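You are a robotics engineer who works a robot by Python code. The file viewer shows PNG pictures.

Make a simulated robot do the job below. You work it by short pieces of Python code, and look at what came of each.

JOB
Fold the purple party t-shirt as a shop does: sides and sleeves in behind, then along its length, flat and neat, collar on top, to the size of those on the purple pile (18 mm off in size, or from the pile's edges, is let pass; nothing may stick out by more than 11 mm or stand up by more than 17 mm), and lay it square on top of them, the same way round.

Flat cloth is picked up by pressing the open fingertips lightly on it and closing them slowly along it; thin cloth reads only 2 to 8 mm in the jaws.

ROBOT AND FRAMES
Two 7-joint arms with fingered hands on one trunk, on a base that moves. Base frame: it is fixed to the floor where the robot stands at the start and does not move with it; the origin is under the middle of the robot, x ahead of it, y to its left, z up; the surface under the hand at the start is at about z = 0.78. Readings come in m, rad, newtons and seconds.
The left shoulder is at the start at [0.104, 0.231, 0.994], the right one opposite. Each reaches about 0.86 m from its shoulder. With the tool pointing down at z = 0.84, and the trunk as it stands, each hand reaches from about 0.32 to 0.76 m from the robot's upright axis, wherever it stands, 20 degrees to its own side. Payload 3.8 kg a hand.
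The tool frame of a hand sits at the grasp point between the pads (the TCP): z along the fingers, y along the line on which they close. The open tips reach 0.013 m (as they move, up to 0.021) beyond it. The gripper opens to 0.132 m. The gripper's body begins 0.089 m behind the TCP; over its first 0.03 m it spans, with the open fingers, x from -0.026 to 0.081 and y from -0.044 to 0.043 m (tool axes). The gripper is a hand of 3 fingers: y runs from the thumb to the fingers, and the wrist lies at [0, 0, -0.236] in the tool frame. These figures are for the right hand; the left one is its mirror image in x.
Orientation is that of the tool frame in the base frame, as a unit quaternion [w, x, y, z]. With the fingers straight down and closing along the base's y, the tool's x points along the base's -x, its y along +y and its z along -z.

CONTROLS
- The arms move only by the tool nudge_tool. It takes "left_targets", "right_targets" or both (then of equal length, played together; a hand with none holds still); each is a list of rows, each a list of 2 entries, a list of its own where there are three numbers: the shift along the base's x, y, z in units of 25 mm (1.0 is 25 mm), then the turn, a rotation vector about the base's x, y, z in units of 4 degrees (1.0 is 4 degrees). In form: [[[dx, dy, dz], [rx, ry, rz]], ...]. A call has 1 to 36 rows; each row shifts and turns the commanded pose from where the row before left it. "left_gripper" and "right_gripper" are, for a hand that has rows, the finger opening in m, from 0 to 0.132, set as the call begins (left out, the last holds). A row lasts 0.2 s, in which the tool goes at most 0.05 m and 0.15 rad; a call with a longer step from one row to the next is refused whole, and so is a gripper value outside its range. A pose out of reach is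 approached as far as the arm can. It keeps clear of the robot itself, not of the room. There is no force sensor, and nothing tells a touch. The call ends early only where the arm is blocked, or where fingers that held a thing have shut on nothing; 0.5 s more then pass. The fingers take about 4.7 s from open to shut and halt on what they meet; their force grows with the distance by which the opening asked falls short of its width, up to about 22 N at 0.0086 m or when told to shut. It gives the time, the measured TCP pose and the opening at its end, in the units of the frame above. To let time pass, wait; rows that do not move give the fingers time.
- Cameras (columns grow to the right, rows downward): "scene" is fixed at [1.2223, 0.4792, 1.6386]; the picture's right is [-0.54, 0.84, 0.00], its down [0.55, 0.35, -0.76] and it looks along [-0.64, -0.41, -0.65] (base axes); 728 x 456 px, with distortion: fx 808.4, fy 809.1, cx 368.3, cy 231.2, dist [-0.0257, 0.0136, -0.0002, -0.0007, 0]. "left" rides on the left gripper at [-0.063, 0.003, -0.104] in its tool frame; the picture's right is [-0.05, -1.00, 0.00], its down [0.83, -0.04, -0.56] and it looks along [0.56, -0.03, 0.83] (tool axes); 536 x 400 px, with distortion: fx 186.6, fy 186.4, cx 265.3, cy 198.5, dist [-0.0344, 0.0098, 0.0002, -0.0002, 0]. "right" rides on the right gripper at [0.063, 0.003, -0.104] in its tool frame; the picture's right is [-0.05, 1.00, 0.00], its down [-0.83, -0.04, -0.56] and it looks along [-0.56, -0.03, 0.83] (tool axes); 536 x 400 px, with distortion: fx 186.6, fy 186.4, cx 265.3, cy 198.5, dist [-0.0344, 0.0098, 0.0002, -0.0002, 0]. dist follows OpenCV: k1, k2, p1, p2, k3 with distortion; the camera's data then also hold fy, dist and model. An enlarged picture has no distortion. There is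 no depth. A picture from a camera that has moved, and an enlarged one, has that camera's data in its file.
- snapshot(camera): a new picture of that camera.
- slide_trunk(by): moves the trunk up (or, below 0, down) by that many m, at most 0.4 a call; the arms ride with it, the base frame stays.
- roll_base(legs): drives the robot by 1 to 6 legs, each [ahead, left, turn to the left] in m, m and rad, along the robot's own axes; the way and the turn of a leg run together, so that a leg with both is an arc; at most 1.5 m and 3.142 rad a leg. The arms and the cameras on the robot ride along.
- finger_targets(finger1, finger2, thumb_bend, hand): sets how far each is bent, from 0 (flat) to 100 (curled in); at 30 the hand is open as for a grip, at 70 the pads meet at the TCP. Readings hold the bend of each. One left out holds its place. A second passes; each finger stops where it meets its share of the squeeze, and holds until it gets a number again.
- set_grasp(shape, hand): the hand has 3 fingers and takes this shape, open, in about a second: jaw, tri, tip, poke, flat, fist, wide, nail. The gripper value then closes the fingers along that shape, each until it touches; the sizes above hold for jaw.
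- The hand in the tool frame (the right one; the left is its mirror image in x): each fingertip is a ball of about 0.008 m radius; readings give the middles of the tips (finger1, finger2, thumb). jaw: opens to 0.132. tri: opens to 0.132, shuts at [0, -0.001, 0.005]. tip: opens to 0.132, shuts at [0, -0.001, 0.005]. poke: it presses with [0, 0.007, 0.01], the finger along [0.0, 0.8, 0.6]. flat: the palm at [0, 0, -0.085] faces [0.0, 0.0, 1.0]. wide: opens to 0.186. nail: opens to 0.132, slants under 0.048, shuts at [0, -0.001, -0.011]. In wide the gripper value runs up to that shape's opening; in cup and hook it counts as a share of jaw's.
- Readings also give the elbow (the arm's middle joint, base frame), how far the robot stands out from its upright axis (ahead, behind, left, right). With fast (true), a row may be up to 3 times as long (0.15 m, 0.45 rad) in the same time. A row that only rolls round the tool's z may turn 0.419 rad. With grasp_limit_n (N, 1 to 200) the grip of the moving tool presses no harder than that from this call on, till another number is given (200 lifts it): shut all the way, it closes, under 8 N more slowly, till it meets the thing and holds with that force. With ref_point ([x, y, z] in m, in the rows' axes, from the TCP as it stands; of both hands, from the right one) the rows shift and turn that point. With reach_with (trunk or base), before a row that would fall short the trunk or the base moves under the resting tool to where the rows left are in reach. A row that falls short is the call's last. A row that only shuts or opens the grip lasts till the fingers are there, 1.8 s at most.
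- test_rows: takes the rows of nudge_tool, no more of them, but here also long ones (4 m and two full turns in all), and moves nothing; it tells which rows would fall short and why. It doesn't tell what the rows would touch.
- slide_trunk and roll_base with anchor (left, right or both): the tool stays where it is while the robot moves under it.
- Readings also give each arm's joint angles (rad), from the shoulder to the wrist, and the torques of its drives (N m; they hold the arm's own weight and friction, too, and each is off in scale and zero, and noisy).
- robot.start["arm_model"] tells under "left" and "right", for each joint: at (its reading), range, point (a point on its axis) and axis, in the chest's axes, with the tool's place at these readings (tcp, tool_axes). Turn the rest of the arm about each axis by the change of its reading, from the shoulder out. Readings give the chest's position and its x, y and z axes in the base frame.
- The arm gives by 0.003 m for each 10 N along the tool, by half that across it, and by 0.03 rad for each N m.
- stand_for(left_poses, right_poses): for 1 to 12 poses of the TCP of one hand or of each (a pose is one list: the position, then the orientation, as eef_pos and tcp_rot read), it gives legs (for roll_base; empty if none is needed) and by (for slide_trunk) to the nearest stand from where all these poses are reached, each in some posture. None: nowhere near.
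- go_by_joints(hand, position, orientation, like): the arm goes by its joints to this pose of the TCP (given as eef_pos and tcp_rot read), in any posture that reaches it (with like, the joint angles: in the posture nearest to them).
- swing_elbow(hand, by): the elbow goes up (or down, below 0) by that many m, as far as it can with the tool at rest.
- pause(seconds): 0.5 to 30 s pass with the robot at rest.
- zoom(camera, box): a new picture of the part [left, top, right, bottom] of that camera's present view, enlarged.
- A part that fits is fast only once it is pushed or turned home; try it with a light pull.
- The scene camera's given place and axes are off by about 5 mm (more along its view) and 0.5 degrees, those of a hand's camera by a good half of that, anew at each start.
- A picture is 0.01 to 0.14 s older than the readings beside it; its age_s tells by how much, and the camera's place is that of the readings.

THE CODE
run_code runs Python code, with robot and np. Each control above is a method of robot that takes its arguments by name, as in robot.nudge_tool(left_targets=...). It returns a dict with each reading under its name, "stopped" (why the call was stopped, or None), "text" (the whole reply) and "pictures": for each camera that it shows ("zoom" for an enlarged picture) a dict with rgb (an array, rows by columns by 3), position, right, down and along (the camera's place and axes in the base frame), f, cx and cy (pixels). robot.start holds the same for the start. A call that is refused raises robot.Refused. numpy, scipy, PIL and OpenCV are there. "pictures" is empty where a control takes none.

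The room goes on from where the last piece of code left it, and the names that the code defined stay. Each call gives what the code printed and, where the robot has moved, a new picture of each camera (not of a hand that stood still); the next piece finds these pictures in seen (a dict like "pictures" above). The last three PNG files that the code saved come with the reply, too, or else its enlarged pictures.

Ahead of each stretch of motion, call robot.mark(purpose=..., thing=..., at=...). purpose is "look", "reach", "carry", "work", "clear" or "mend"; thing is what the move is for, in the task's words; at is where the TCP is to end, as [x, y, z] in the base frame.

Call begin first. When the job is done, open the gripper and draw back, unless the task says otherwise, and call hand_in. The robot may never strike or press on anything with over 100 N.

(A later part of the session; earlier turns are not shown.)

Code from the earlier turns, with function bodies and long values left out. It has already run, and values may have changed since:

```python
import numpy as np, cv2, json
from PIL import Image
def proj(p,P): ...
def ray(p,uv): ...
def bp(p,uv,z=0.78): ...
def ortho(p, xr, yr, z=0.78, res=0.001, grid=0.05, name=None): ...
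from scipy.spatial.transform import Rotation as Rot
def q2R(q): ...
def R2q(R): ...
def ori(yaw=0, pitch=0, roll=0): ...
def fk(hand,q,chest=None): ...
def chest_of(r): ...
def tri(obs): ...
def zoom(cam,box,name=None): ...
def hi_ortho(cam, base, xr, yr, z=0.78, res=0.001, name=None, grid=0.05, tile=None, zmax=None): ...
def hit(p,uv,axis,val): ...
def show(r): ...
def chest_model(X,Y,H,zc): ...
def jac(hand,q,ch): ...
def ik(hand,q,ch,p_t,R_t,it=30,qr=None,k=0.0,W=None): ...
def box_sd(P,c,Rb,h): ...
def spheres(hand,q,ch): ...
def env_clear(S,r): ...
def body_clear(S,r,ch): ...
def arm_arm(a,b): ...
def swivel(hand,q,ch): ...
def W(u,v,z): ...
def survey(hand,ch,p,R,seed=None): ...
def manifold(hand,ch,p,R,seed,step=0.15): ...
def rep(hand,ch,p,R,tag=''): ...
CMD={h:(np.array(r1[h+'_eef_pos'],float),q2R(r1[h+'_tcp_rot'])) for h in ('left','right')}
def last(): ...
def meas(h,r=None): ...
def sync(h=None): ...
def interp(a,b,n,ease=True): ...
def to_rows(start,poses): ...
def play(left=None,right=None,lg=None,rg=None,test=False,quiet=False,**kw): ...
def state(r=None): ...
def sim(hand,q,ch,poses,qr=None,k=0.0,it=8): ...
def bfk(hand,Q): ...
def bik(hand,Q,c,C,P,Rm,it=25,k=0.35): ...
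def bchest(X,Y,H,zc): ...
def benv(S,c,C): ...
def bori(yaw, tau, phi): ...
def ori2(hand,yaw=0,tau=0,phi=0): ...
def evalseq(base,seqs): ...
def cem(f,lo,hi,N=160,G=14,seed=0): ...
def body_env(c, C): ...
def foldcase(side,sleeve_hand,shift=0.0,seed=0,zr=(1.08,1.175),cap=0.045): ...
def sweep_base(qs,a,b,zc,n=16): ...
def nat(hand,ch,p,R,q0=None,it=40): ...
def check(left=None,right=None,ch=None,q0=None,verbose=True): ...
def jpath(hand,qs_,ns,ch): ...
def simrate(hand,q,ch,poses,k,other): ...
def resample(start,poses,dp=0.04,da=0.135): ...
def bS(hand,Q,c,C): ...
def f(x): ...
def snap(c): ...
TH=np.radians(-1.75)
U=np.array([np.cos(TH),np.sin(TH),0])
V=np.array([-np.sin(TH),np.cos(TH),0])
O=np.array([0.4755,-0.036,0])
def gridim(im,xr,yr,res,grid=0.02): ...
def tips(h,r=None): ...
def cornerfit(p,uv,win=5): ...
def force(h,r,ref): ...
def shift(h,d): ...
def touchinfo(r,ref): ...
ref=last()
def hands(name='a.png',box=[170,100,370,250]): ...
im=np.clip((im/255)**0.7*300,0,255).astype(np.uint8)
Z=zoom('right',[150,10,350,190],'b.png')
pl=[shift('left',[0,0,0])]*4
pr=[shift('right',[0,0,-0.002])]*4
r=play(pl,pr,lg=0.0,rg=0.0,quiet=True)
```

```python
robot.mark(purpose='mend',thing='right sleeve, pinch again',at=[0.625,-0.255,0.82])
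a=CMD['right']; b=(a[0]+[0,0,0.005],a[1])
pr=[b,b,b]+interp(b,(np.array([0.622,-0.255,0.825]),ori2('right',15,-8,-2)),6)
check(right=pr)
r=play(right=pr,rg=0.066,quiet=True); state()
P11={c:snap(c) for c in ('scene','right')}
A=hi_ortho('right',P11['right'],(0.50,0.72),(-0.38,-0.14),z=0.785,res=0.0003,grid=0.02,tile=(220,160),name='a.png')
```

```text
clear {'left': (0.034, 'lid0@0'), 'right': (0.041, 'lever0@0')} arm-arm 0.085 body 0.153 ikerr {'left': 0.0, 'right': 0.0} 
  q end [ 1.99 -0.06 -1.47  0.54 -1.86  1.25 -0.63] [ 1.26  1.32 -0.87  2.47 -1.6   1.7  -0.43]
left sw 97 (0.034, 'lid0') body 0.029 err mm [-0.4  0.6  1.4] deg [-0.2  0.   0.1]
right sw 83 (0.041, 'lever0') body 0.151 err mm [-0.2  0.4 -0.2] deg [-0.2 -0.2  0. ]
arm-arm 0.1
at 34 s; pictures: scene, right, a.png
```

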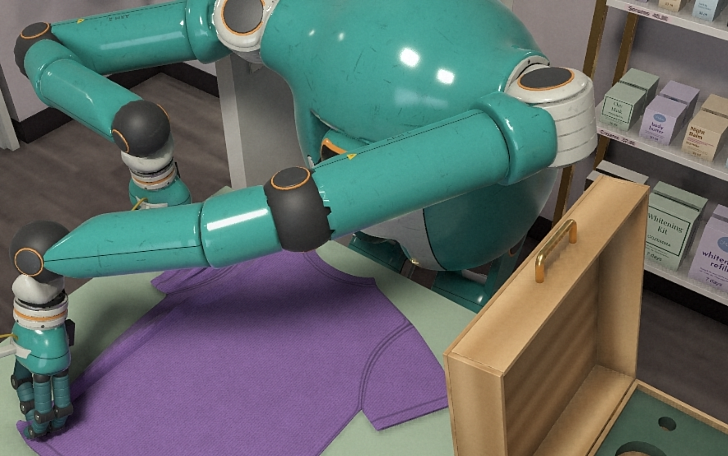

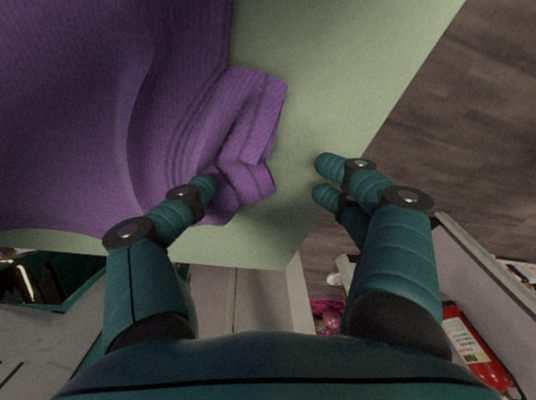

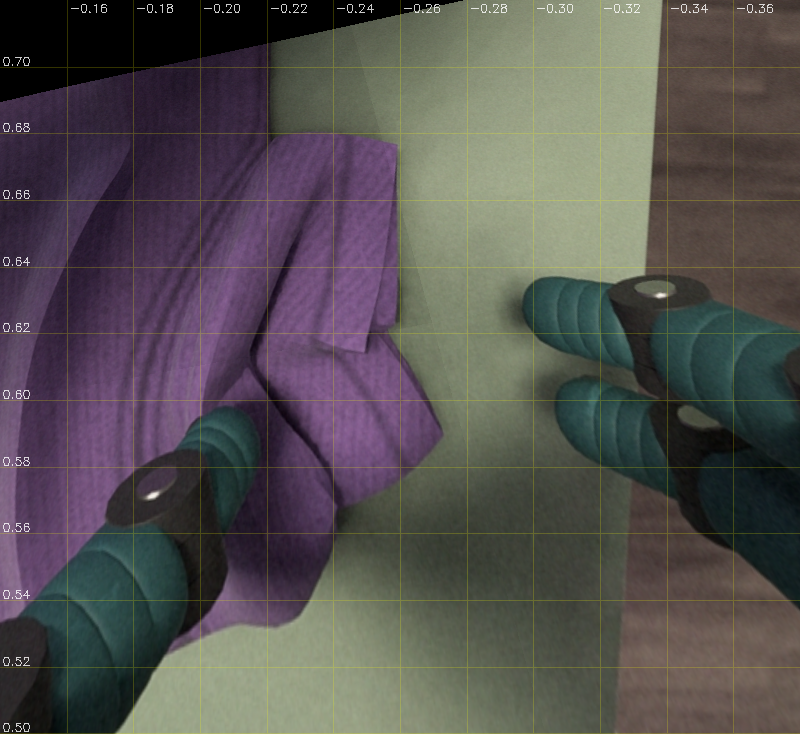

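```python
for x,tau in ((0.645,0),(0.645,-3),(0.635,-3),(0.63,-5)):
    for z in (0.797,0.835):
        q,e=nat('right',chest_of(last()),[x,-0.25,z],ori2('right',0,tau,0)); print(x,tau,z,q[3].round(2),round(e,4),env_clear(*spheres('right',q,chest_of(last()))))
a=CMD['right']; m=(a[0]+[0.005,0,0.016],a[1])
pr=interp(a,m,2)+interp(m,(np.array([0.648,-0.252,0.838]),ori2('right',0,-3,0)),3)
check(right=pr)
r=play(right=pr,rg=0.052,quiet=True); state()
P12={c:snap(c) for c in ('scene','right')}
A=hi_ortho('right',P12['right'],(0.50,0.72),(-0.38,-0.14),z=0.785,res=0.0003,grid=0.02,tile=(220,160),name='a.png')
```

```text
0.645 0 0.797 2.47 0.0 (0.039, 'door1')
0.645 0 0.835 2.5 0.0 (0.04, 'door1')
0.645 -3 0.797 2.43 0.0 (0.04, 'door1')
0.645 -3 0.835 2.45 0.0 (0.041, 'door1')
0.635 -3 0.797 2.46 0.0 (0.039, 'door1')
0.635 -3 0.835 2.49 0.0 (0.04, 'door1')
0.63 -5 0.797 2.45 0.0 (0.039, 'door1')
0.63 -5 0.835 2.48 0.0 (0.041, 'door1')
clear {'left': (0.034, 'lid0@0'), 'right': (0.041, 'door1@4')} arm-arm 0.094 body 0.154 ikerr {'left': 0.0, 'right': 0.0} 
  q end [ 1.99 -0.06 -1.47  0.54 -1.86  1.25 -0.63] [ 1.25  1.37 -0.8   2.44 -1.6   1.63 -0.24]
left sw 97 (0.034, 'lid0') body 0.029 err mm [-0.4  0.6  1.4] deg [-0.2  0.   0.1]
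right sw 83 (0.041, 'lever0') body 0.167 err mm [ 0.3 -0.1  0.6] deg [-0.  -0.3 -0.2]
arm-arm 0.094
at 37 s; pictures: scene, right, a.png
```

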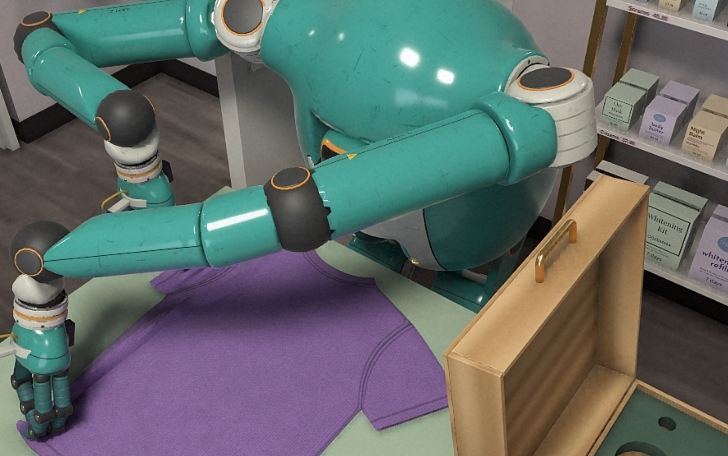

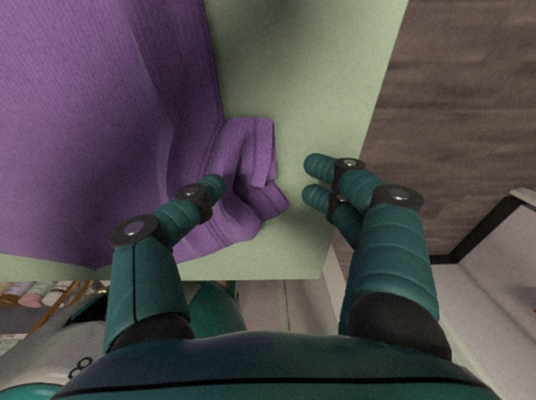

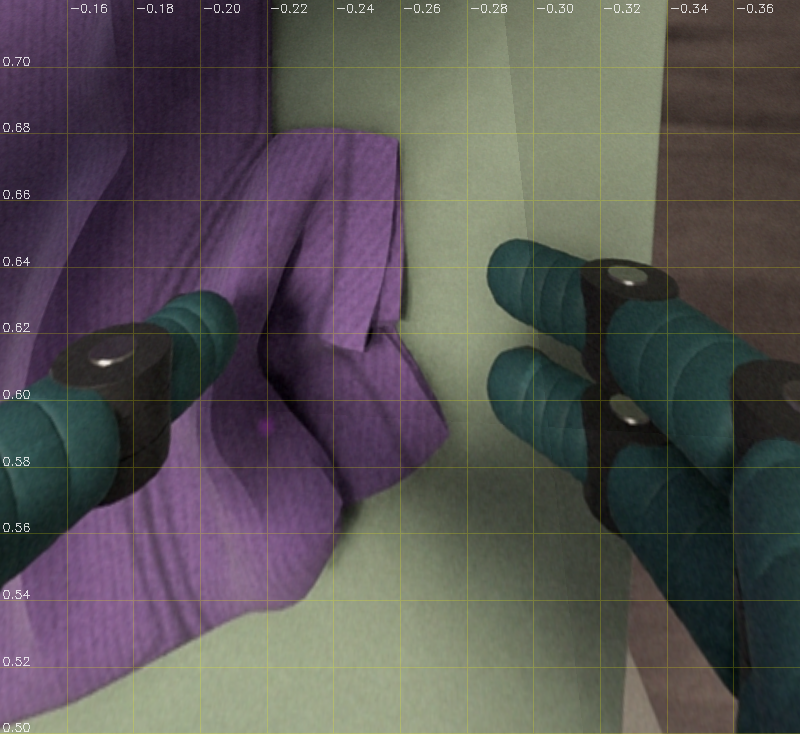

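```python
Rg=ori2('right',-3,-2,0)
a=CMD['right']; g=np.array([0.651,-0.248,0.7955])
pr=interp(a,(g+[0,0,0.008],Rg),3)+[(g+[0,0,0.003],Rg),(g,Rg)]
r=play(right=pr,quiet=True); touchinfo(r,ref); print(tips('right').round(4)); Z1=zoom('right',[190,100,360,230])
pr=interp(CMD['right'],(g+[0,0,-0.003],Rg),8,ease=False)+[(g+[0,0,-0.003],Rg)]*3
r=play(right=pr,rg=0.0,quiet=True); touchinfo(r,ref); print(r['right_fingertips']); Z2=zoom('right',[190,100,360,230])
Image.fromarray(np.hstack([Z1['rgb'],Z2['rgb']])).save('a.png')
```

```text
left z 0.7949 err [-0.4  0.7  1.4] F [-1.4  1.1  4.9] tips z [3.9 3.2 0.8] open 0.0063
   right z 0.7968 err [-0.2  0.8  1.3] F [-0.4 -0.3  4. ] tips z [4.7 4.7 4.5] open 0.0521
[[ 0.6616 -0.2818  0.7917]
 [ 0.6369 -0.2803  0.7925]
 [ 0.6525 -0.2119  0.7923]]
   left z 0.7953 err [-0.5  0.8  1.8] F [0.1 0.4 3.6] tips z [3.9 3.2 0.8] open 0.0063
   right z 0.7968 err [0.6 1.8 4.3] F [-0.7  1.  12.7] tips z [5.5 5.1 3.9] open 0.0
[[0.0117, 0.0022, 0.0055], [-0.012, 0.0017, 0.0051], [0.0, -0.0129, 0.0039]]
at 43 s; pictures: scene, right, a.png
```

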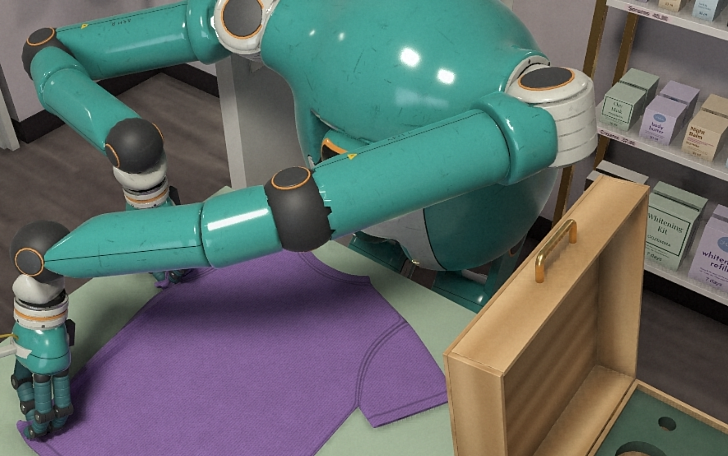

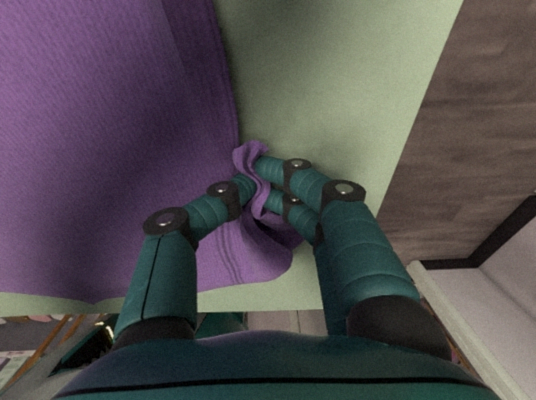

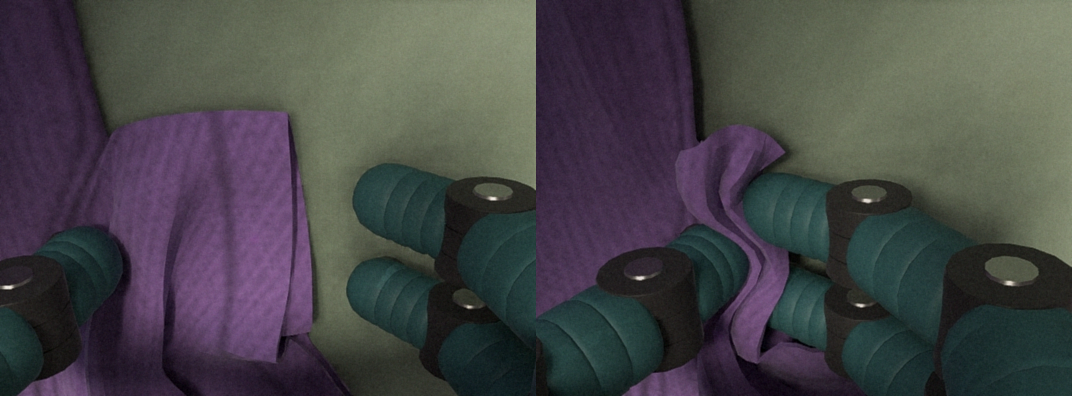

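```python
B=hi_ortho('scene',snap('scene'),(0.4,1.05),(-0.4,0.35),z=0.784,name='b.png',tile=(240,150))
a=CMD['right']; m=(np.array([0.651,-0.25,0.812]),ori2('right',-3,-4,0)); e_=(np.array([0.655,-0.258,0.84]),ori2('right',5,-10,0))
pr=interp(a,m,2)+interp(m,e_,4); check(right=pr)
robot.mark(purpose='work',thing='lift the right sleeve',at=e_[0].tolist())
r=play(right=pr,quiet=True); state(); print(r['right_opening'],r['right_fingertips'])
Z=zoom('right',[140,70,400,290],'a.png'); Z=zoom('scene',[90,170,330,330],'c.png')
```

```text
clear {'left': (0.034, 'lid0@0'), 'right': (0.041, 'door1@1')} arm-arm 0.08 body 0.173 ikerr {'left': 0.0, 'right': 0.0} 
  q end [ 1.99 -0.06 -1.47  0.54 -1.86  1.25 -0.63] [ 1.3   1.34 -0.85  2.32 -1.49  1.68 -0.4 ]
left sw 97 (0.034, 'lid0') body 0.03 err mm [-0.3  0.5  1.7] deg [-0.2  0.   0.1]
right sw 83 (0.042, 'lever0') body 0.188 err mm [-0.8  0.8 -0.1] deg [-0.2 -0.  -0.2]
arm-arm 0.08
0.0 [[0.0117, 0.0022, 0.0055], [-0.012, 0.0017, 0.0051], [0.0, -0.0129, 0.0039]]
at 45 s; pictures: scene, right, b.png, a.png, c.png
```

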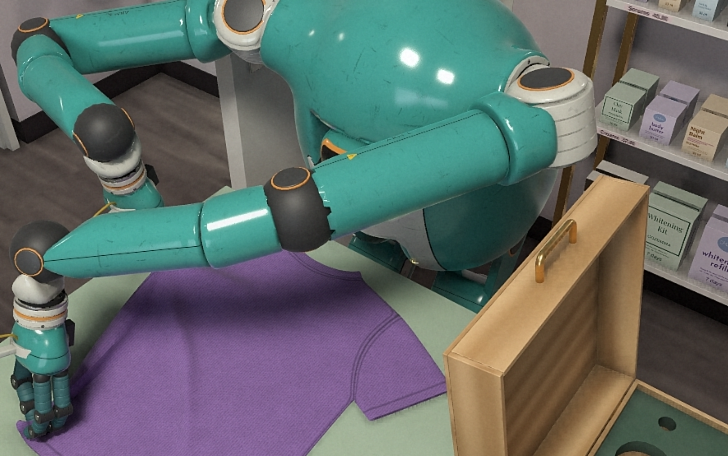

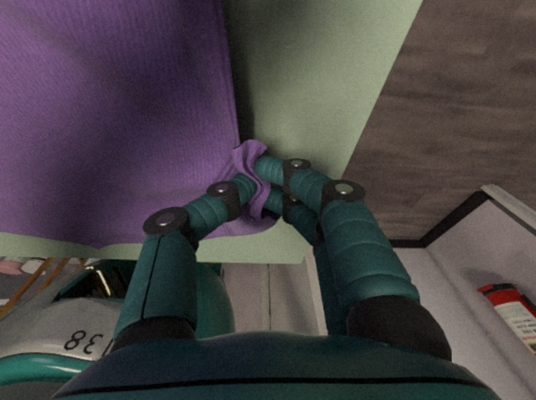

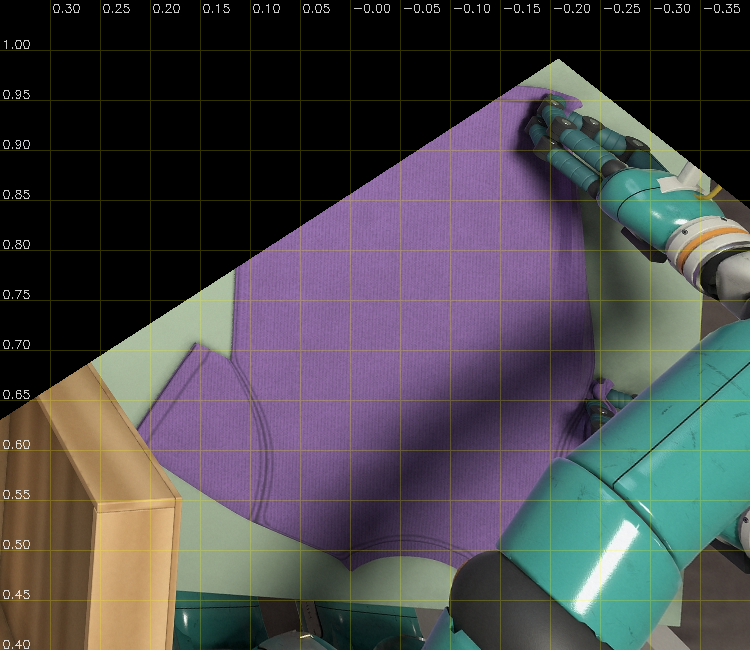

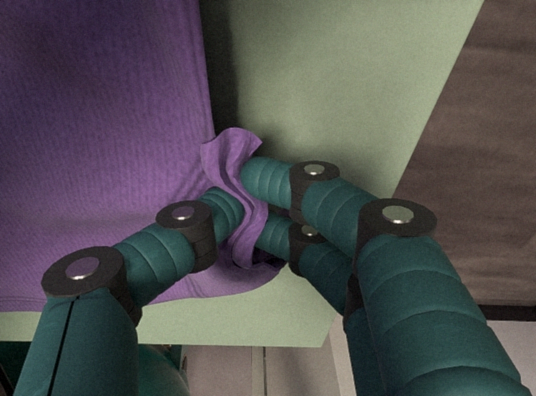

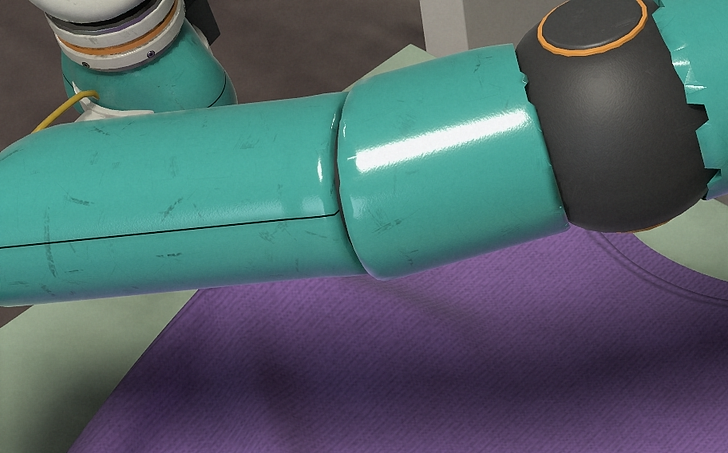

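```python
eL=(np.array([0.955,-0.21,0.803]),ori2('left',-10,34,-3)); eR=(np.array([0.677,-0.258,0.816]),ori2('right',8,-4,0))
pl=interp(CMD['left'],eL,6); pr=interp(CMD['right'],eR,6); check(pl,pr)
robot.mark(purpose='mend',thing='right sleeve, lay down to pinch its tip',at=eR[0].tolist())
r=play(pl,pr,quiet=True); state()
a=CMD['right']; b=(a[0]+[0.002,-0.016,0.002],a[1])
r=play(right=interp(a,b,6,ease=False),rg=0.036,quiet=True); print(r['right_opening'],r['stopped']); Z1=zoom('right',[140,70,400,290])
a=CMD['right']; c=(np.array([0.645,-0.285,0.85]),ori2('right',0,-6,0)); m=(a[0]+[0,-0.002,0.025],a[1])
pr=interp(a,m,2,ease=False)+interp(m,c,3); check(right=pr)
r=play(right=pr,rg=0.044,quiet=True); state()
P13={c:snap(c) for c in ('scene','right')}; Image.fromarray(Z1['rgb']).save('b.png')
A=hi_ortho('right',P13['right'],(0.50,0.74),(-0.40,-0.16),z=0.785,res=0.0003,grid=0.02,tile=(220,160),name='a.png')
```

```text
clear {'left': (0.035, 'lid0@0'), 'right': (0.042, 'lever0@3')} arm-arm 0.068 body 0.033 ikerr {'left': 0.0, 'right': 0.0} 
  q end [ 2.05  0.11 -1.71  0.92 -1.92  0.96 -0.22] [ 1.26  1.33 -0.88  2.32 -1.65  1.6  -0.47]
left sw 100 (0.034, 'lid0') body 0.064 err mm [ 0.2 -0.4 -0.1] deg [-0.1  0.1  0.1]
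right sw 83 (0.041, 'lever0') body 0.198 err mm [0.2 0.1 0. ] deg [-0.1 -0.2 -0.1]
arm-arm 0.068
0.0372 None
clear {'left': (0.034, 'lid0@0'), 'right': (0.034, 'door1@4')} arm-arm 0.068 body 0.189 ikerr {'left': 0.0, 'right': 0.0} 
  q end [ 1.97  0.12 -1.54  0.92 -2.07  1.05 -0.27] [ 1.16  1.47 -0.7   2.41 -1.5   1.63 -0.37]
left sw 100 (0.034, 'lid0') body 0.064 err mm [ 0.1 -0.4 -0.1] deg [-0.1  0.1  0.1]
right sw 88 (0.034, 'door1') body 0.187 err mm [-0.8 -0.3  0. ] deg [-0.3 -0.2  0. ]
arm-arm 0.099
at 49 s; pictures: scene, right, left, b.png, a.png
```

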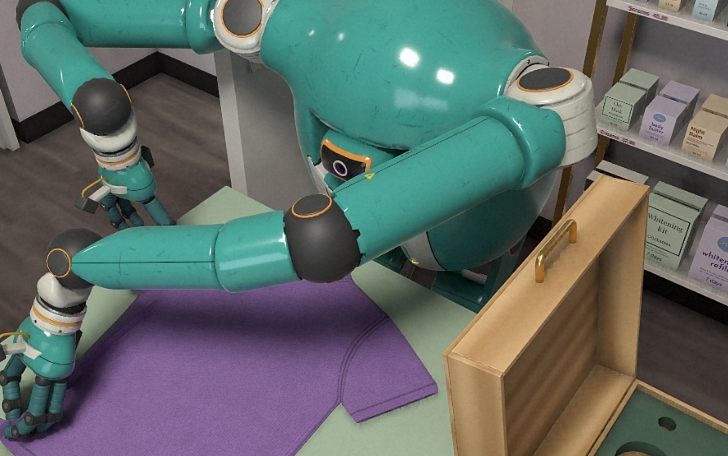

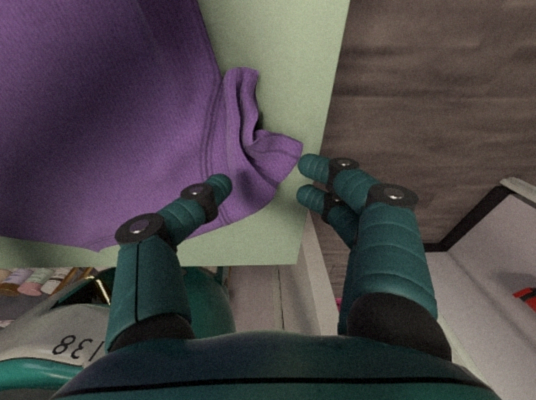

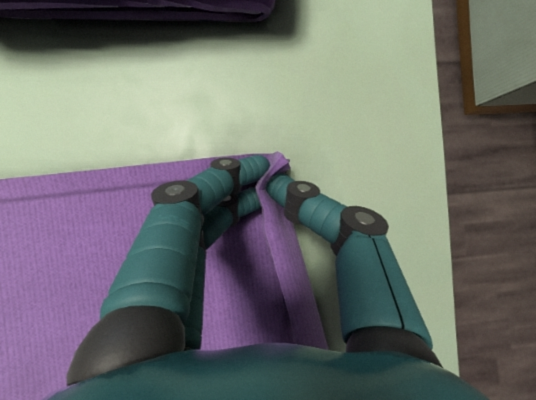

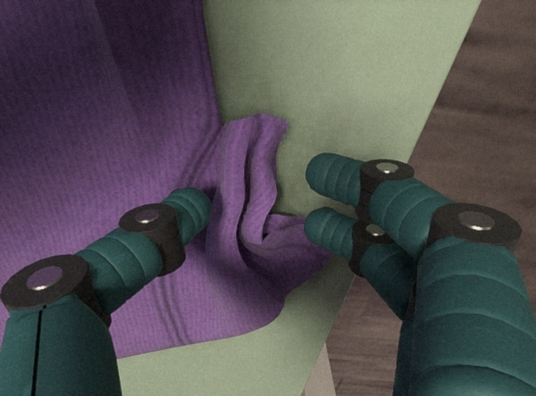

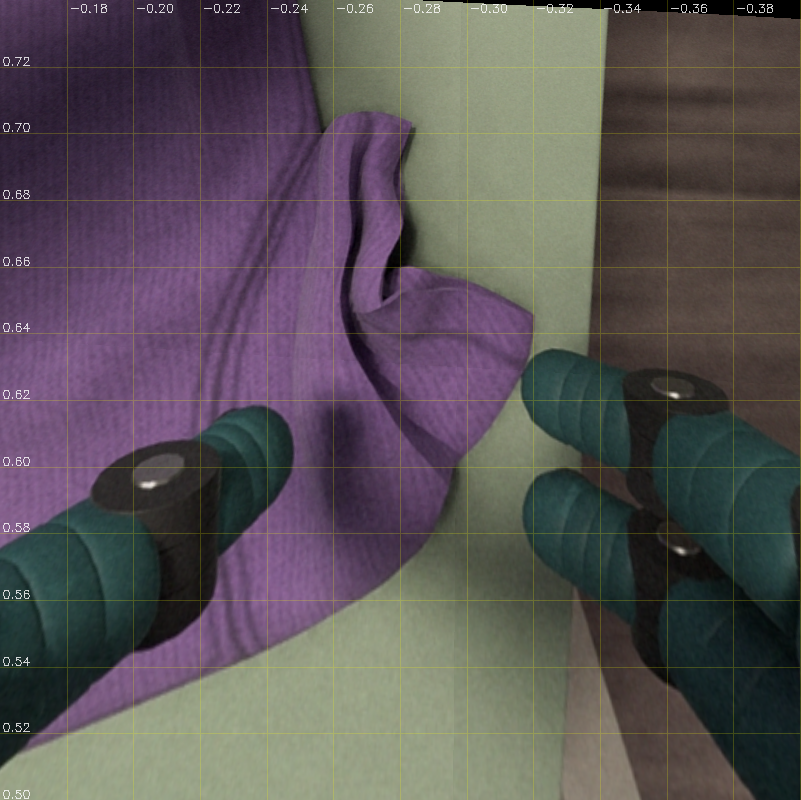

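```python
Rg=ori2('right',-29,-3,0); g=np.array([0.631,-0.2995,0.7955])
pr=interp(CMD['right'],(g+[0,0,0.014],Rg),5); check(right=pr+[(g,Rg)])
robot.mark(purpose='reach',thing='tip of the right sleeve',at=g.tolist())
r=play(right=pr+[(g+[0,0,0.005],Rg),(g,Rg)],rg=0.037,quiet=True); touchinfo(r,ref); print(tips('right').round(4)); Z1=zoom('right',[190,100,360,230],'a.png')
```

```text
clear {'left': (0.034, 'lid0@0'), 'right': (0.023, 'door1@4')} arm-arm 0.107 body 0.189 ikerr {'left': 0.0, 'right': 0.0} 
  q end [ 1.97  0.12 -1.54  0.92 -2.07  1.05 -0.27] [ 0.92  1.52 -0.68  2.46 -1.71  1.46  0.09]
   left z 0.8032 err [ 0.  -0.1  0.2] F [-0.8  0.9  0.3] tips z [3.9 3.5 2.2] open 0.0042
   right z 0.7976 err [0.4 0.7 2.1] F [0.8 0.5 8.1] tips z [5.3 4.7 4.7] open 0.0365
[[ 0.6292 -0.3269  0.7916]
 [ 0.6076 -0.3167  0.7933]
 [ 0.6447 -0.275   0.7931]]
at 51 s; pictures: scene, right, a.png
```

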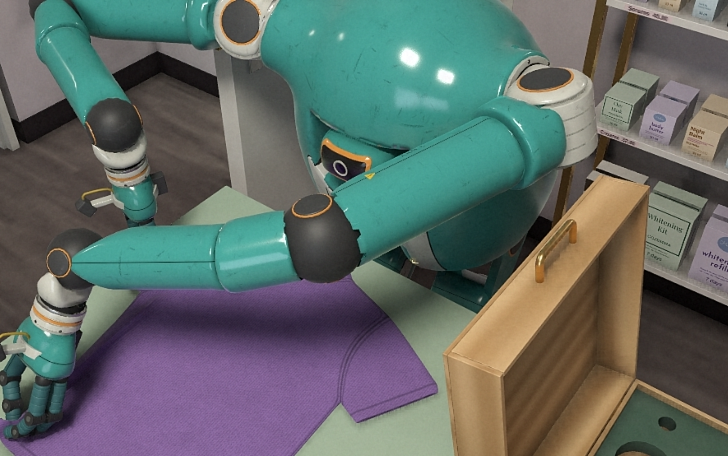

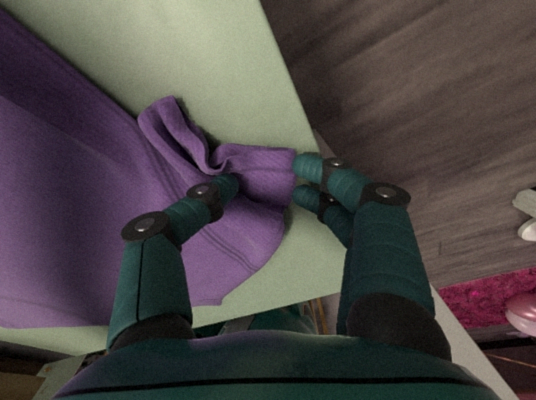

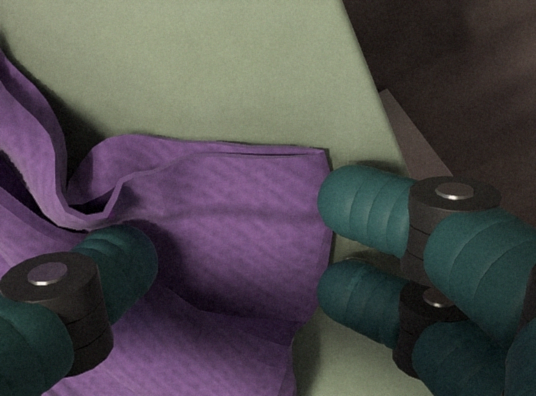

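```python
robot.mark(purpose='work',thing='pinch the tip of the right sleeve',at=g.tolist())
r=play(right=[(g,Rg)]*7,rg=0.0,quiet=True); touchinfo(r,ref); print(r['right_fingertips'],r['left_fingertips']); hands(box=[200,120,350,230])
```

```text
left z 0.803 err [-0.4  0.   0. ] F [-0.2  0.2 -0.8] tips z [3.9 3.5 2.2] open 0.0042
   right z 0.7974 err [0.5 0.9 1.9] F [0.8 1.8 8. ] tips z [5.7 4.5 3.8] open 0.0
[[0.0116, 0.0032, 0.0057], [-0.0125, 0.0029, 0.0045], [0.0, -0.0096, 0.0038]] [[-0.0111, 0.0077, 0.0039], [0.0115, 0.0088, 0.0035], [0.0001, -0.007, 0.0022]]
at 54 s; pictures: scene, right, a.png
```

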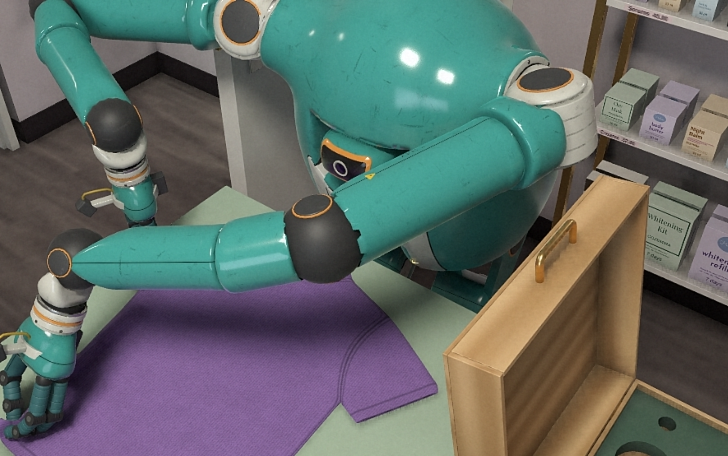

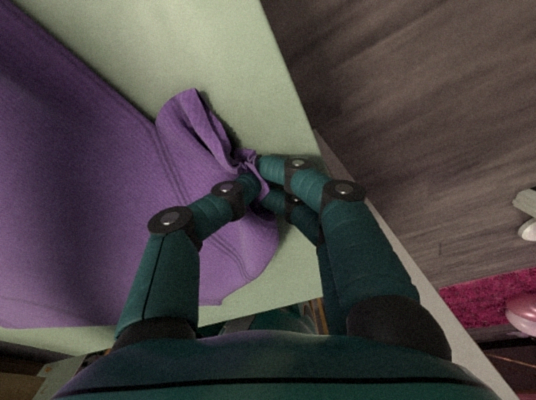

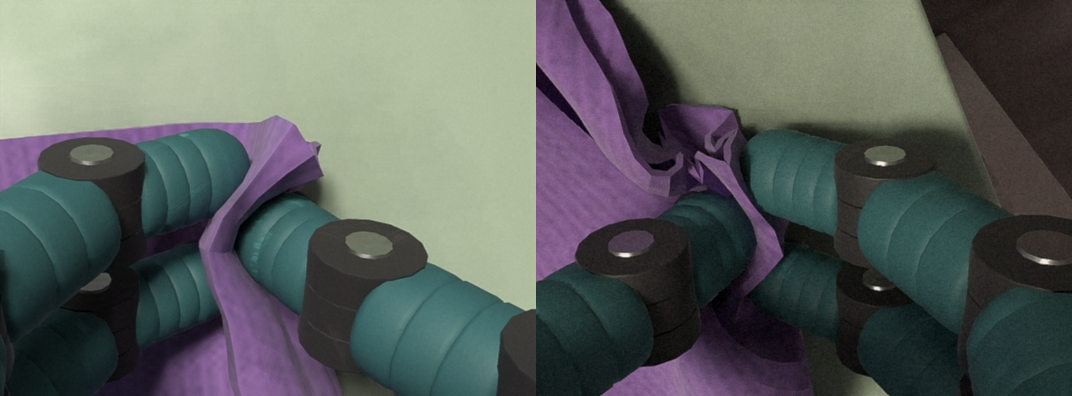

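```python
def view(cam,xr,yr,z=0.784,res=0.001,name='a.png',grid=0.05,tile=None):
    b=snap(cam); return hi_ortho(cam,b,xr,yr,z=z,res=res,name=name,grid=grid,tile=tile or ((240,150) if cam=='scene' else (200,150)))
B=view('scene',(0.4,1.05),(-0.4,0.35),name='a.png')
A=view('left',(0.75,1.1),(-0.35,0.2),name='b.png',res=0.0007)
A=view('right',(0.42,0.9),(-0.38,0.1),name='c.png',res=0.0007)
```

```text
at 55 s; pictures: a.png, b.png, c.png
```

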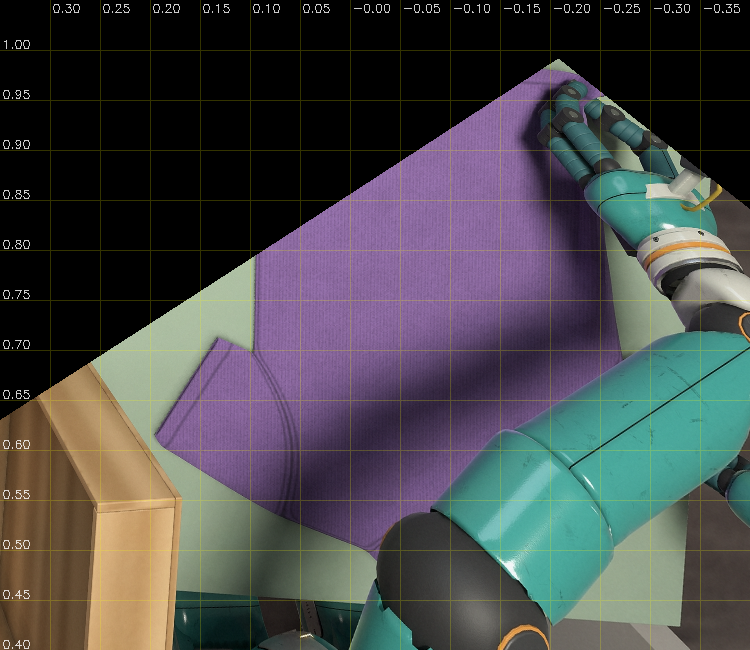

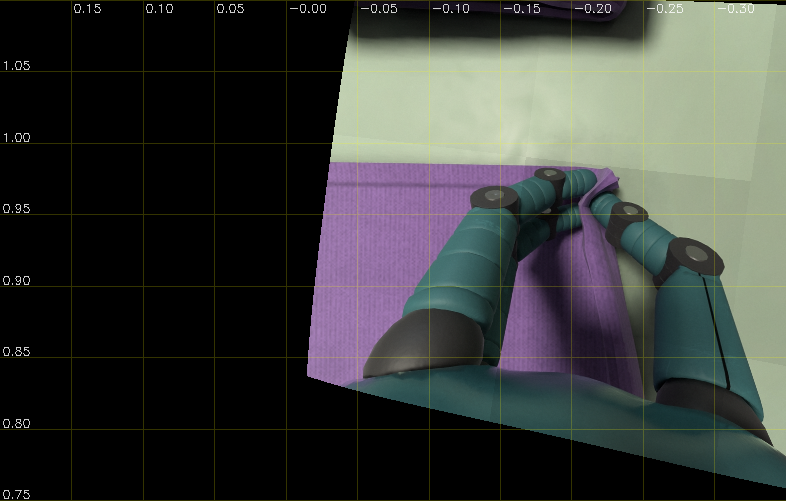

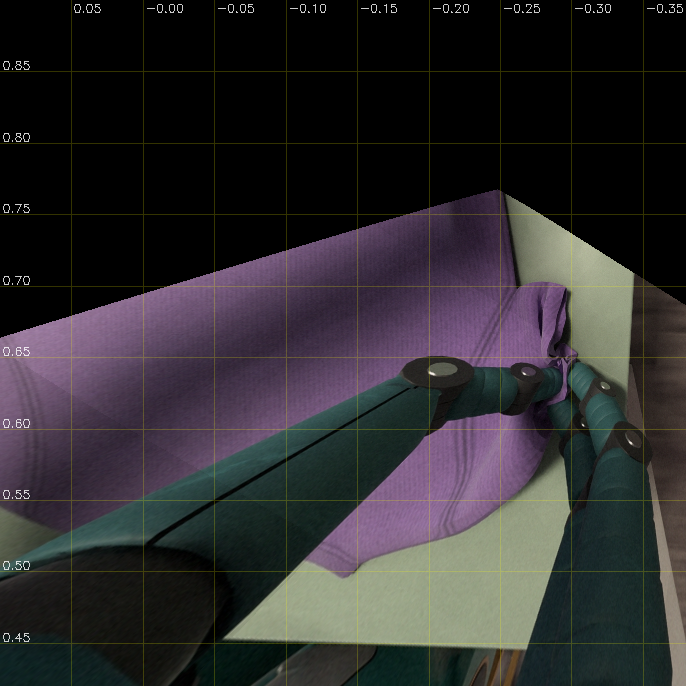

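```python
def setframe(o,th):
    global TH,U,V,O
    TH=np.radians(th); U=np.array([np.cos(TH),np.sin(TH),0]); V=np.array([-np.sin(TH),np.cos(TH),0]); O=np.array([o[0],o[1],0.0])
setframe((0.4925,-0.084),-0.9)
def ori3(hand,yaw=0,lx=0,ly=0):
    # fingers lean lx degrees toward +x and ly degrees toward +y
    return Rot.from_rotvec(np.radians([ly,-lx,0]))*ori2(hand,yaw)
eR=(W(0.128,-0.24,0.832),ori3('right',-45,-8,-10))
a=CMD['right']; m=(a[0]+[0,-0.003,0.012],a[1]); pr=[m]+interp(m,eR,5); check(right=pr)
robot.mark(purpose='work',thing='fold the right side and sleeve in',at=W(0.134,0.047,0.81).tolist())
r=play(right=pr,quiet=True); state(); print(r['right_fingertips'])
```

```text
clear {'left': (0.034, 'lid0@0'), 'right': (0.023, 'door1@0')} arm-arm 0.137 body 0.184 ikerr {'left': 0.0, 'right': 0.0} 
  q end [ 1.97  0.12 -1.54  0.93 -2.08  1.05 -0.27] [ 1.1   1.49 -0.73  2.47 -1.6   1.74  0.45]
left sw 100 (0.034, 'lid0') body 0.064 err mm [-0.6 -0.4 -0.1] deg [-0.1  0.1  0.1]
right sw 91 (0.031, 'door1') body 0.181 err mm [ 0.2  0.2 -0.3] deg [-0.4 -0.4 -0. ]
arm-arm 0.138
[[0.0116, 0.0032, 0.0057], [-0.0125, 0.0029, 0.0045], [-0.0006, -0.01, 0.0026]]
at 57 s; pictures: scene, right
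```

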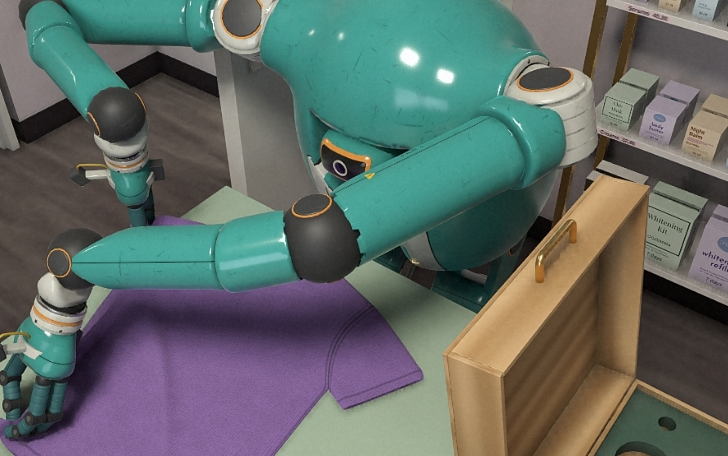

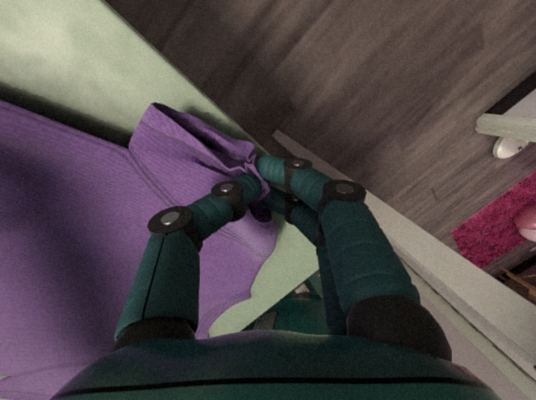

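```python
B=view('scene',(0.4,1.05),(-0.4,0.35),name='a.png')
Z=zoom('right',[110,80,350,300],'b.png')
A=view('left',(0.75,1.1),(-0.35,0.2),name='c.png',res=0.0007)
```

```text
at 58 s; pictures: a.png, b.png, c.png
```

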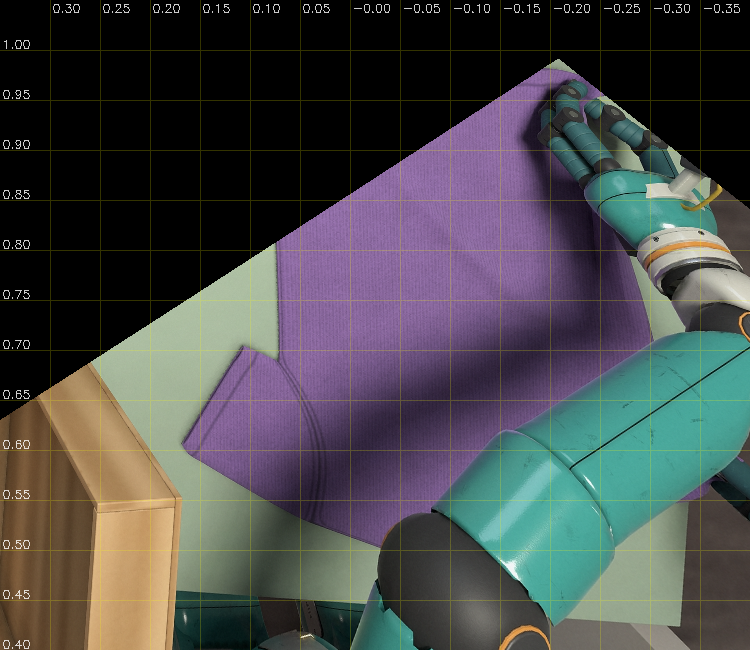

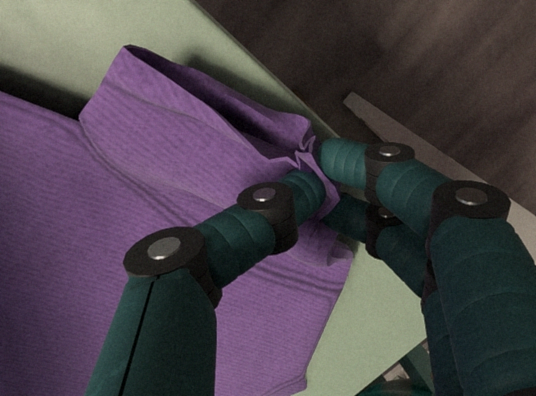

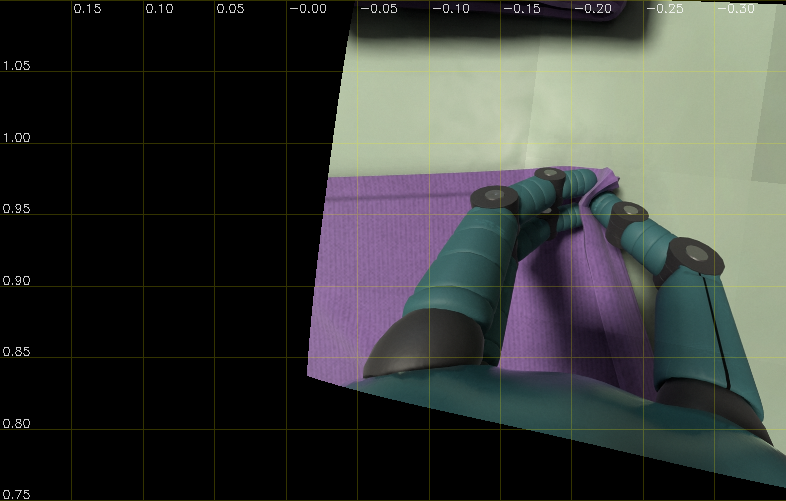

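```python
setframe((0.494,-0.120),2.4)
def arcR(deg):
    a=np.radians(deg); t=deg/180
    p=W(0.132,-0.0965-0.128*np.cos(a),0.797+0.115*np.sin(a)+0.011*t)
    return p,ori3('right',np.interp(deg,[20,180],[-45,45]),np.interp(deg,[20,90,140,180],[-8,-22,-14,-8]),np.interp(deg,[20,90,140,180],[-10,4,18,24]))
def arcL(deg):
    a=np.radians(deg); t=deg/180
    p=W(0.463,-0.0975-0.0235*np.cos(a),0.800+0.028*np.sin(a)+0.008*t)
    return p,ori2('left',np.interp(deg,[20,180],[-10,0]),np.interp(deg,[20,180],[37,33]),np.interp(deg,[20,180],[-3,8]))
full_r=[arcR(d) for d in range(30,181,10)]; full_l=[arcL(d) for d in [5,15,30,50,70,80,90,100,110,120,130,140,150,160,170,180]]
check(full_l,full_r)
st=to_rows(CMD['right'],full_r); print(np.array([[np.linalg.norm(a)*0.025,np.linalg.norm(b)*np.radians(4)] for a,b in st]).max(0))
t=play(full_l,full_r,test=True)
```

```text
clear {'left': (0.034, 'lid0@0'), 'right': (0.034, 'door1@0')} arm-arm 0.034 body 0.037 ikerr {'left': 0.0, 'right': 0.0} 
  q end [ 2.11 -0.01 -1.82  0.72 -1.78  1.16 -0.24] [ 1.31  1.06 -1.02  2.39 -1.71  1.25 -0.84]
[0.03049031 0.12156944]
every row is in reach
left fingertips at the last pose, as now bent (base frame): [[0.972, -0.168, 0.812], [0.952, -0.164, 0.799], [0.961, -0.181, 0.805]]
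right fingertips at the last pose, as now bent (base frame): [[0.635, -0.075, 0.803], [0.617, -0.091, 0.8], [0.617, -0.076, 0.809]]
at 58 s; pictures: scene
```

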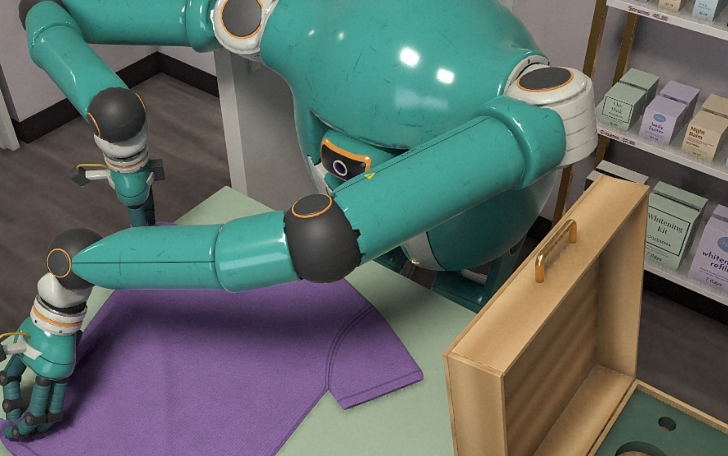

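```python
full_l=[(p+[0,0,0.002],R) for p,R in full_l]
r=play(full_l[:10],full_r[:10],quiet=True); state(); print(r['left_opening'],r['right_fingertips'])
B=view('scene',(0.4,1.05),(-0.4,0.35),name='a.png')
```

```text
left sw 103 (0.034, 'lid0') body 0.058 err mm [-0.4  0.1 -0.1] deg [-0.1 -0.1  0. ]
right sw 75 (0.046, 'lever0') body 0.116 err mm [-0.  -0.1 -0. ] deg [ 0.2 -0.1 -0.2]
arm-arm 0.034
0.0044 [[0.0116, 0.0032, 0.0057], [-0.0125, 0.0029, 0.0045], [-0.0006, -0.01, 0.0026]]
at 61 s; pictures: scene, right, left, a.png
```

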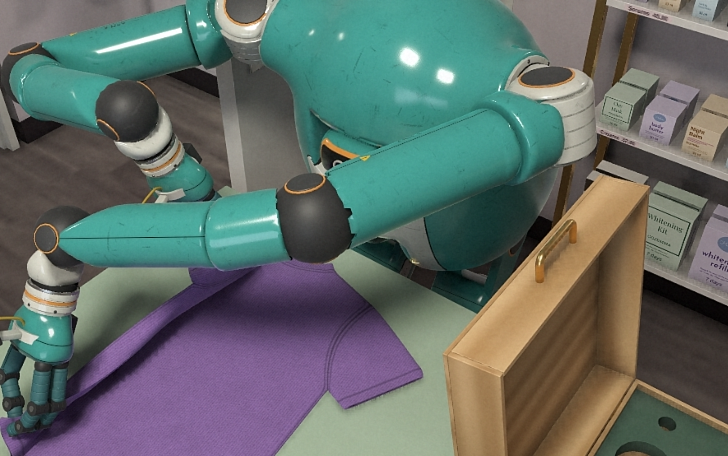

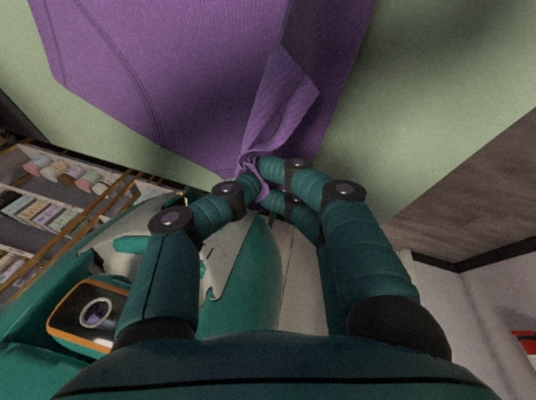

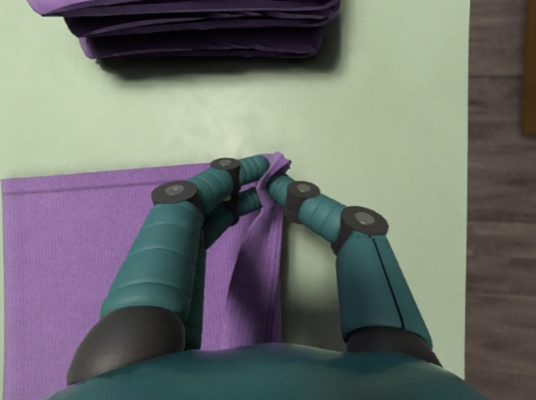

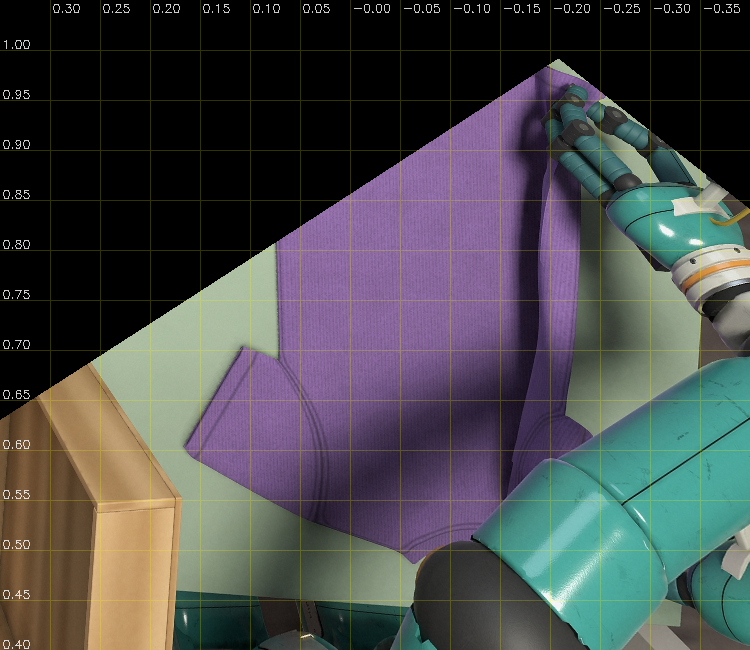

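```python
r=play(full_l[10:],full_r[10:],quiet=True); state(); print(r['left_opening'],r['right_fingertips']); touchinfo(r,ref)
B=view('scene',(0.4,1.05),(-0.4,0.35),z=0.786,name='a.png')
A=view('left',(0.75,1.1),(-0.35,0.2),z=0.786,name='c.png',res=0.0007)
A=view('right',(0.42,0.9),(-0.33,0.15),z=0.786,name='b.png',res=0.0007)
```

```text
left sw 103 (0.035, 'lid0') body 0.043 err mm [-1.  -0.6 -0.4] deg [-0.2  0.2 -0.1]
right sw 71 (0.04, 'lever0') body 0.113 err mm [ 0.8 -0.3 -0.5] deg [ 0.1 -0.2 -0.2]
arm-arm 0.057
0.0044 [[0.0127, 0.0034, 0.0061], [-0.0125, 0.0029, 0.0045], [-0.0006, -0.01, 0.0026]]
   left z 0.8096 err [-1.  -0.6 -0.4] F [-1.7 -0.1  0.1] tips z [3.9 3.5 2.2] open 0.0044
   right z 0.8075 err [ 0.8 -0.3 -0.5] F [ 1.7 -2.6 -1.7] tips z [6.1 4.5 2.6] open 0.0
at 63 s; pictures: scene, right, left, a.png, c.png, b.png
```

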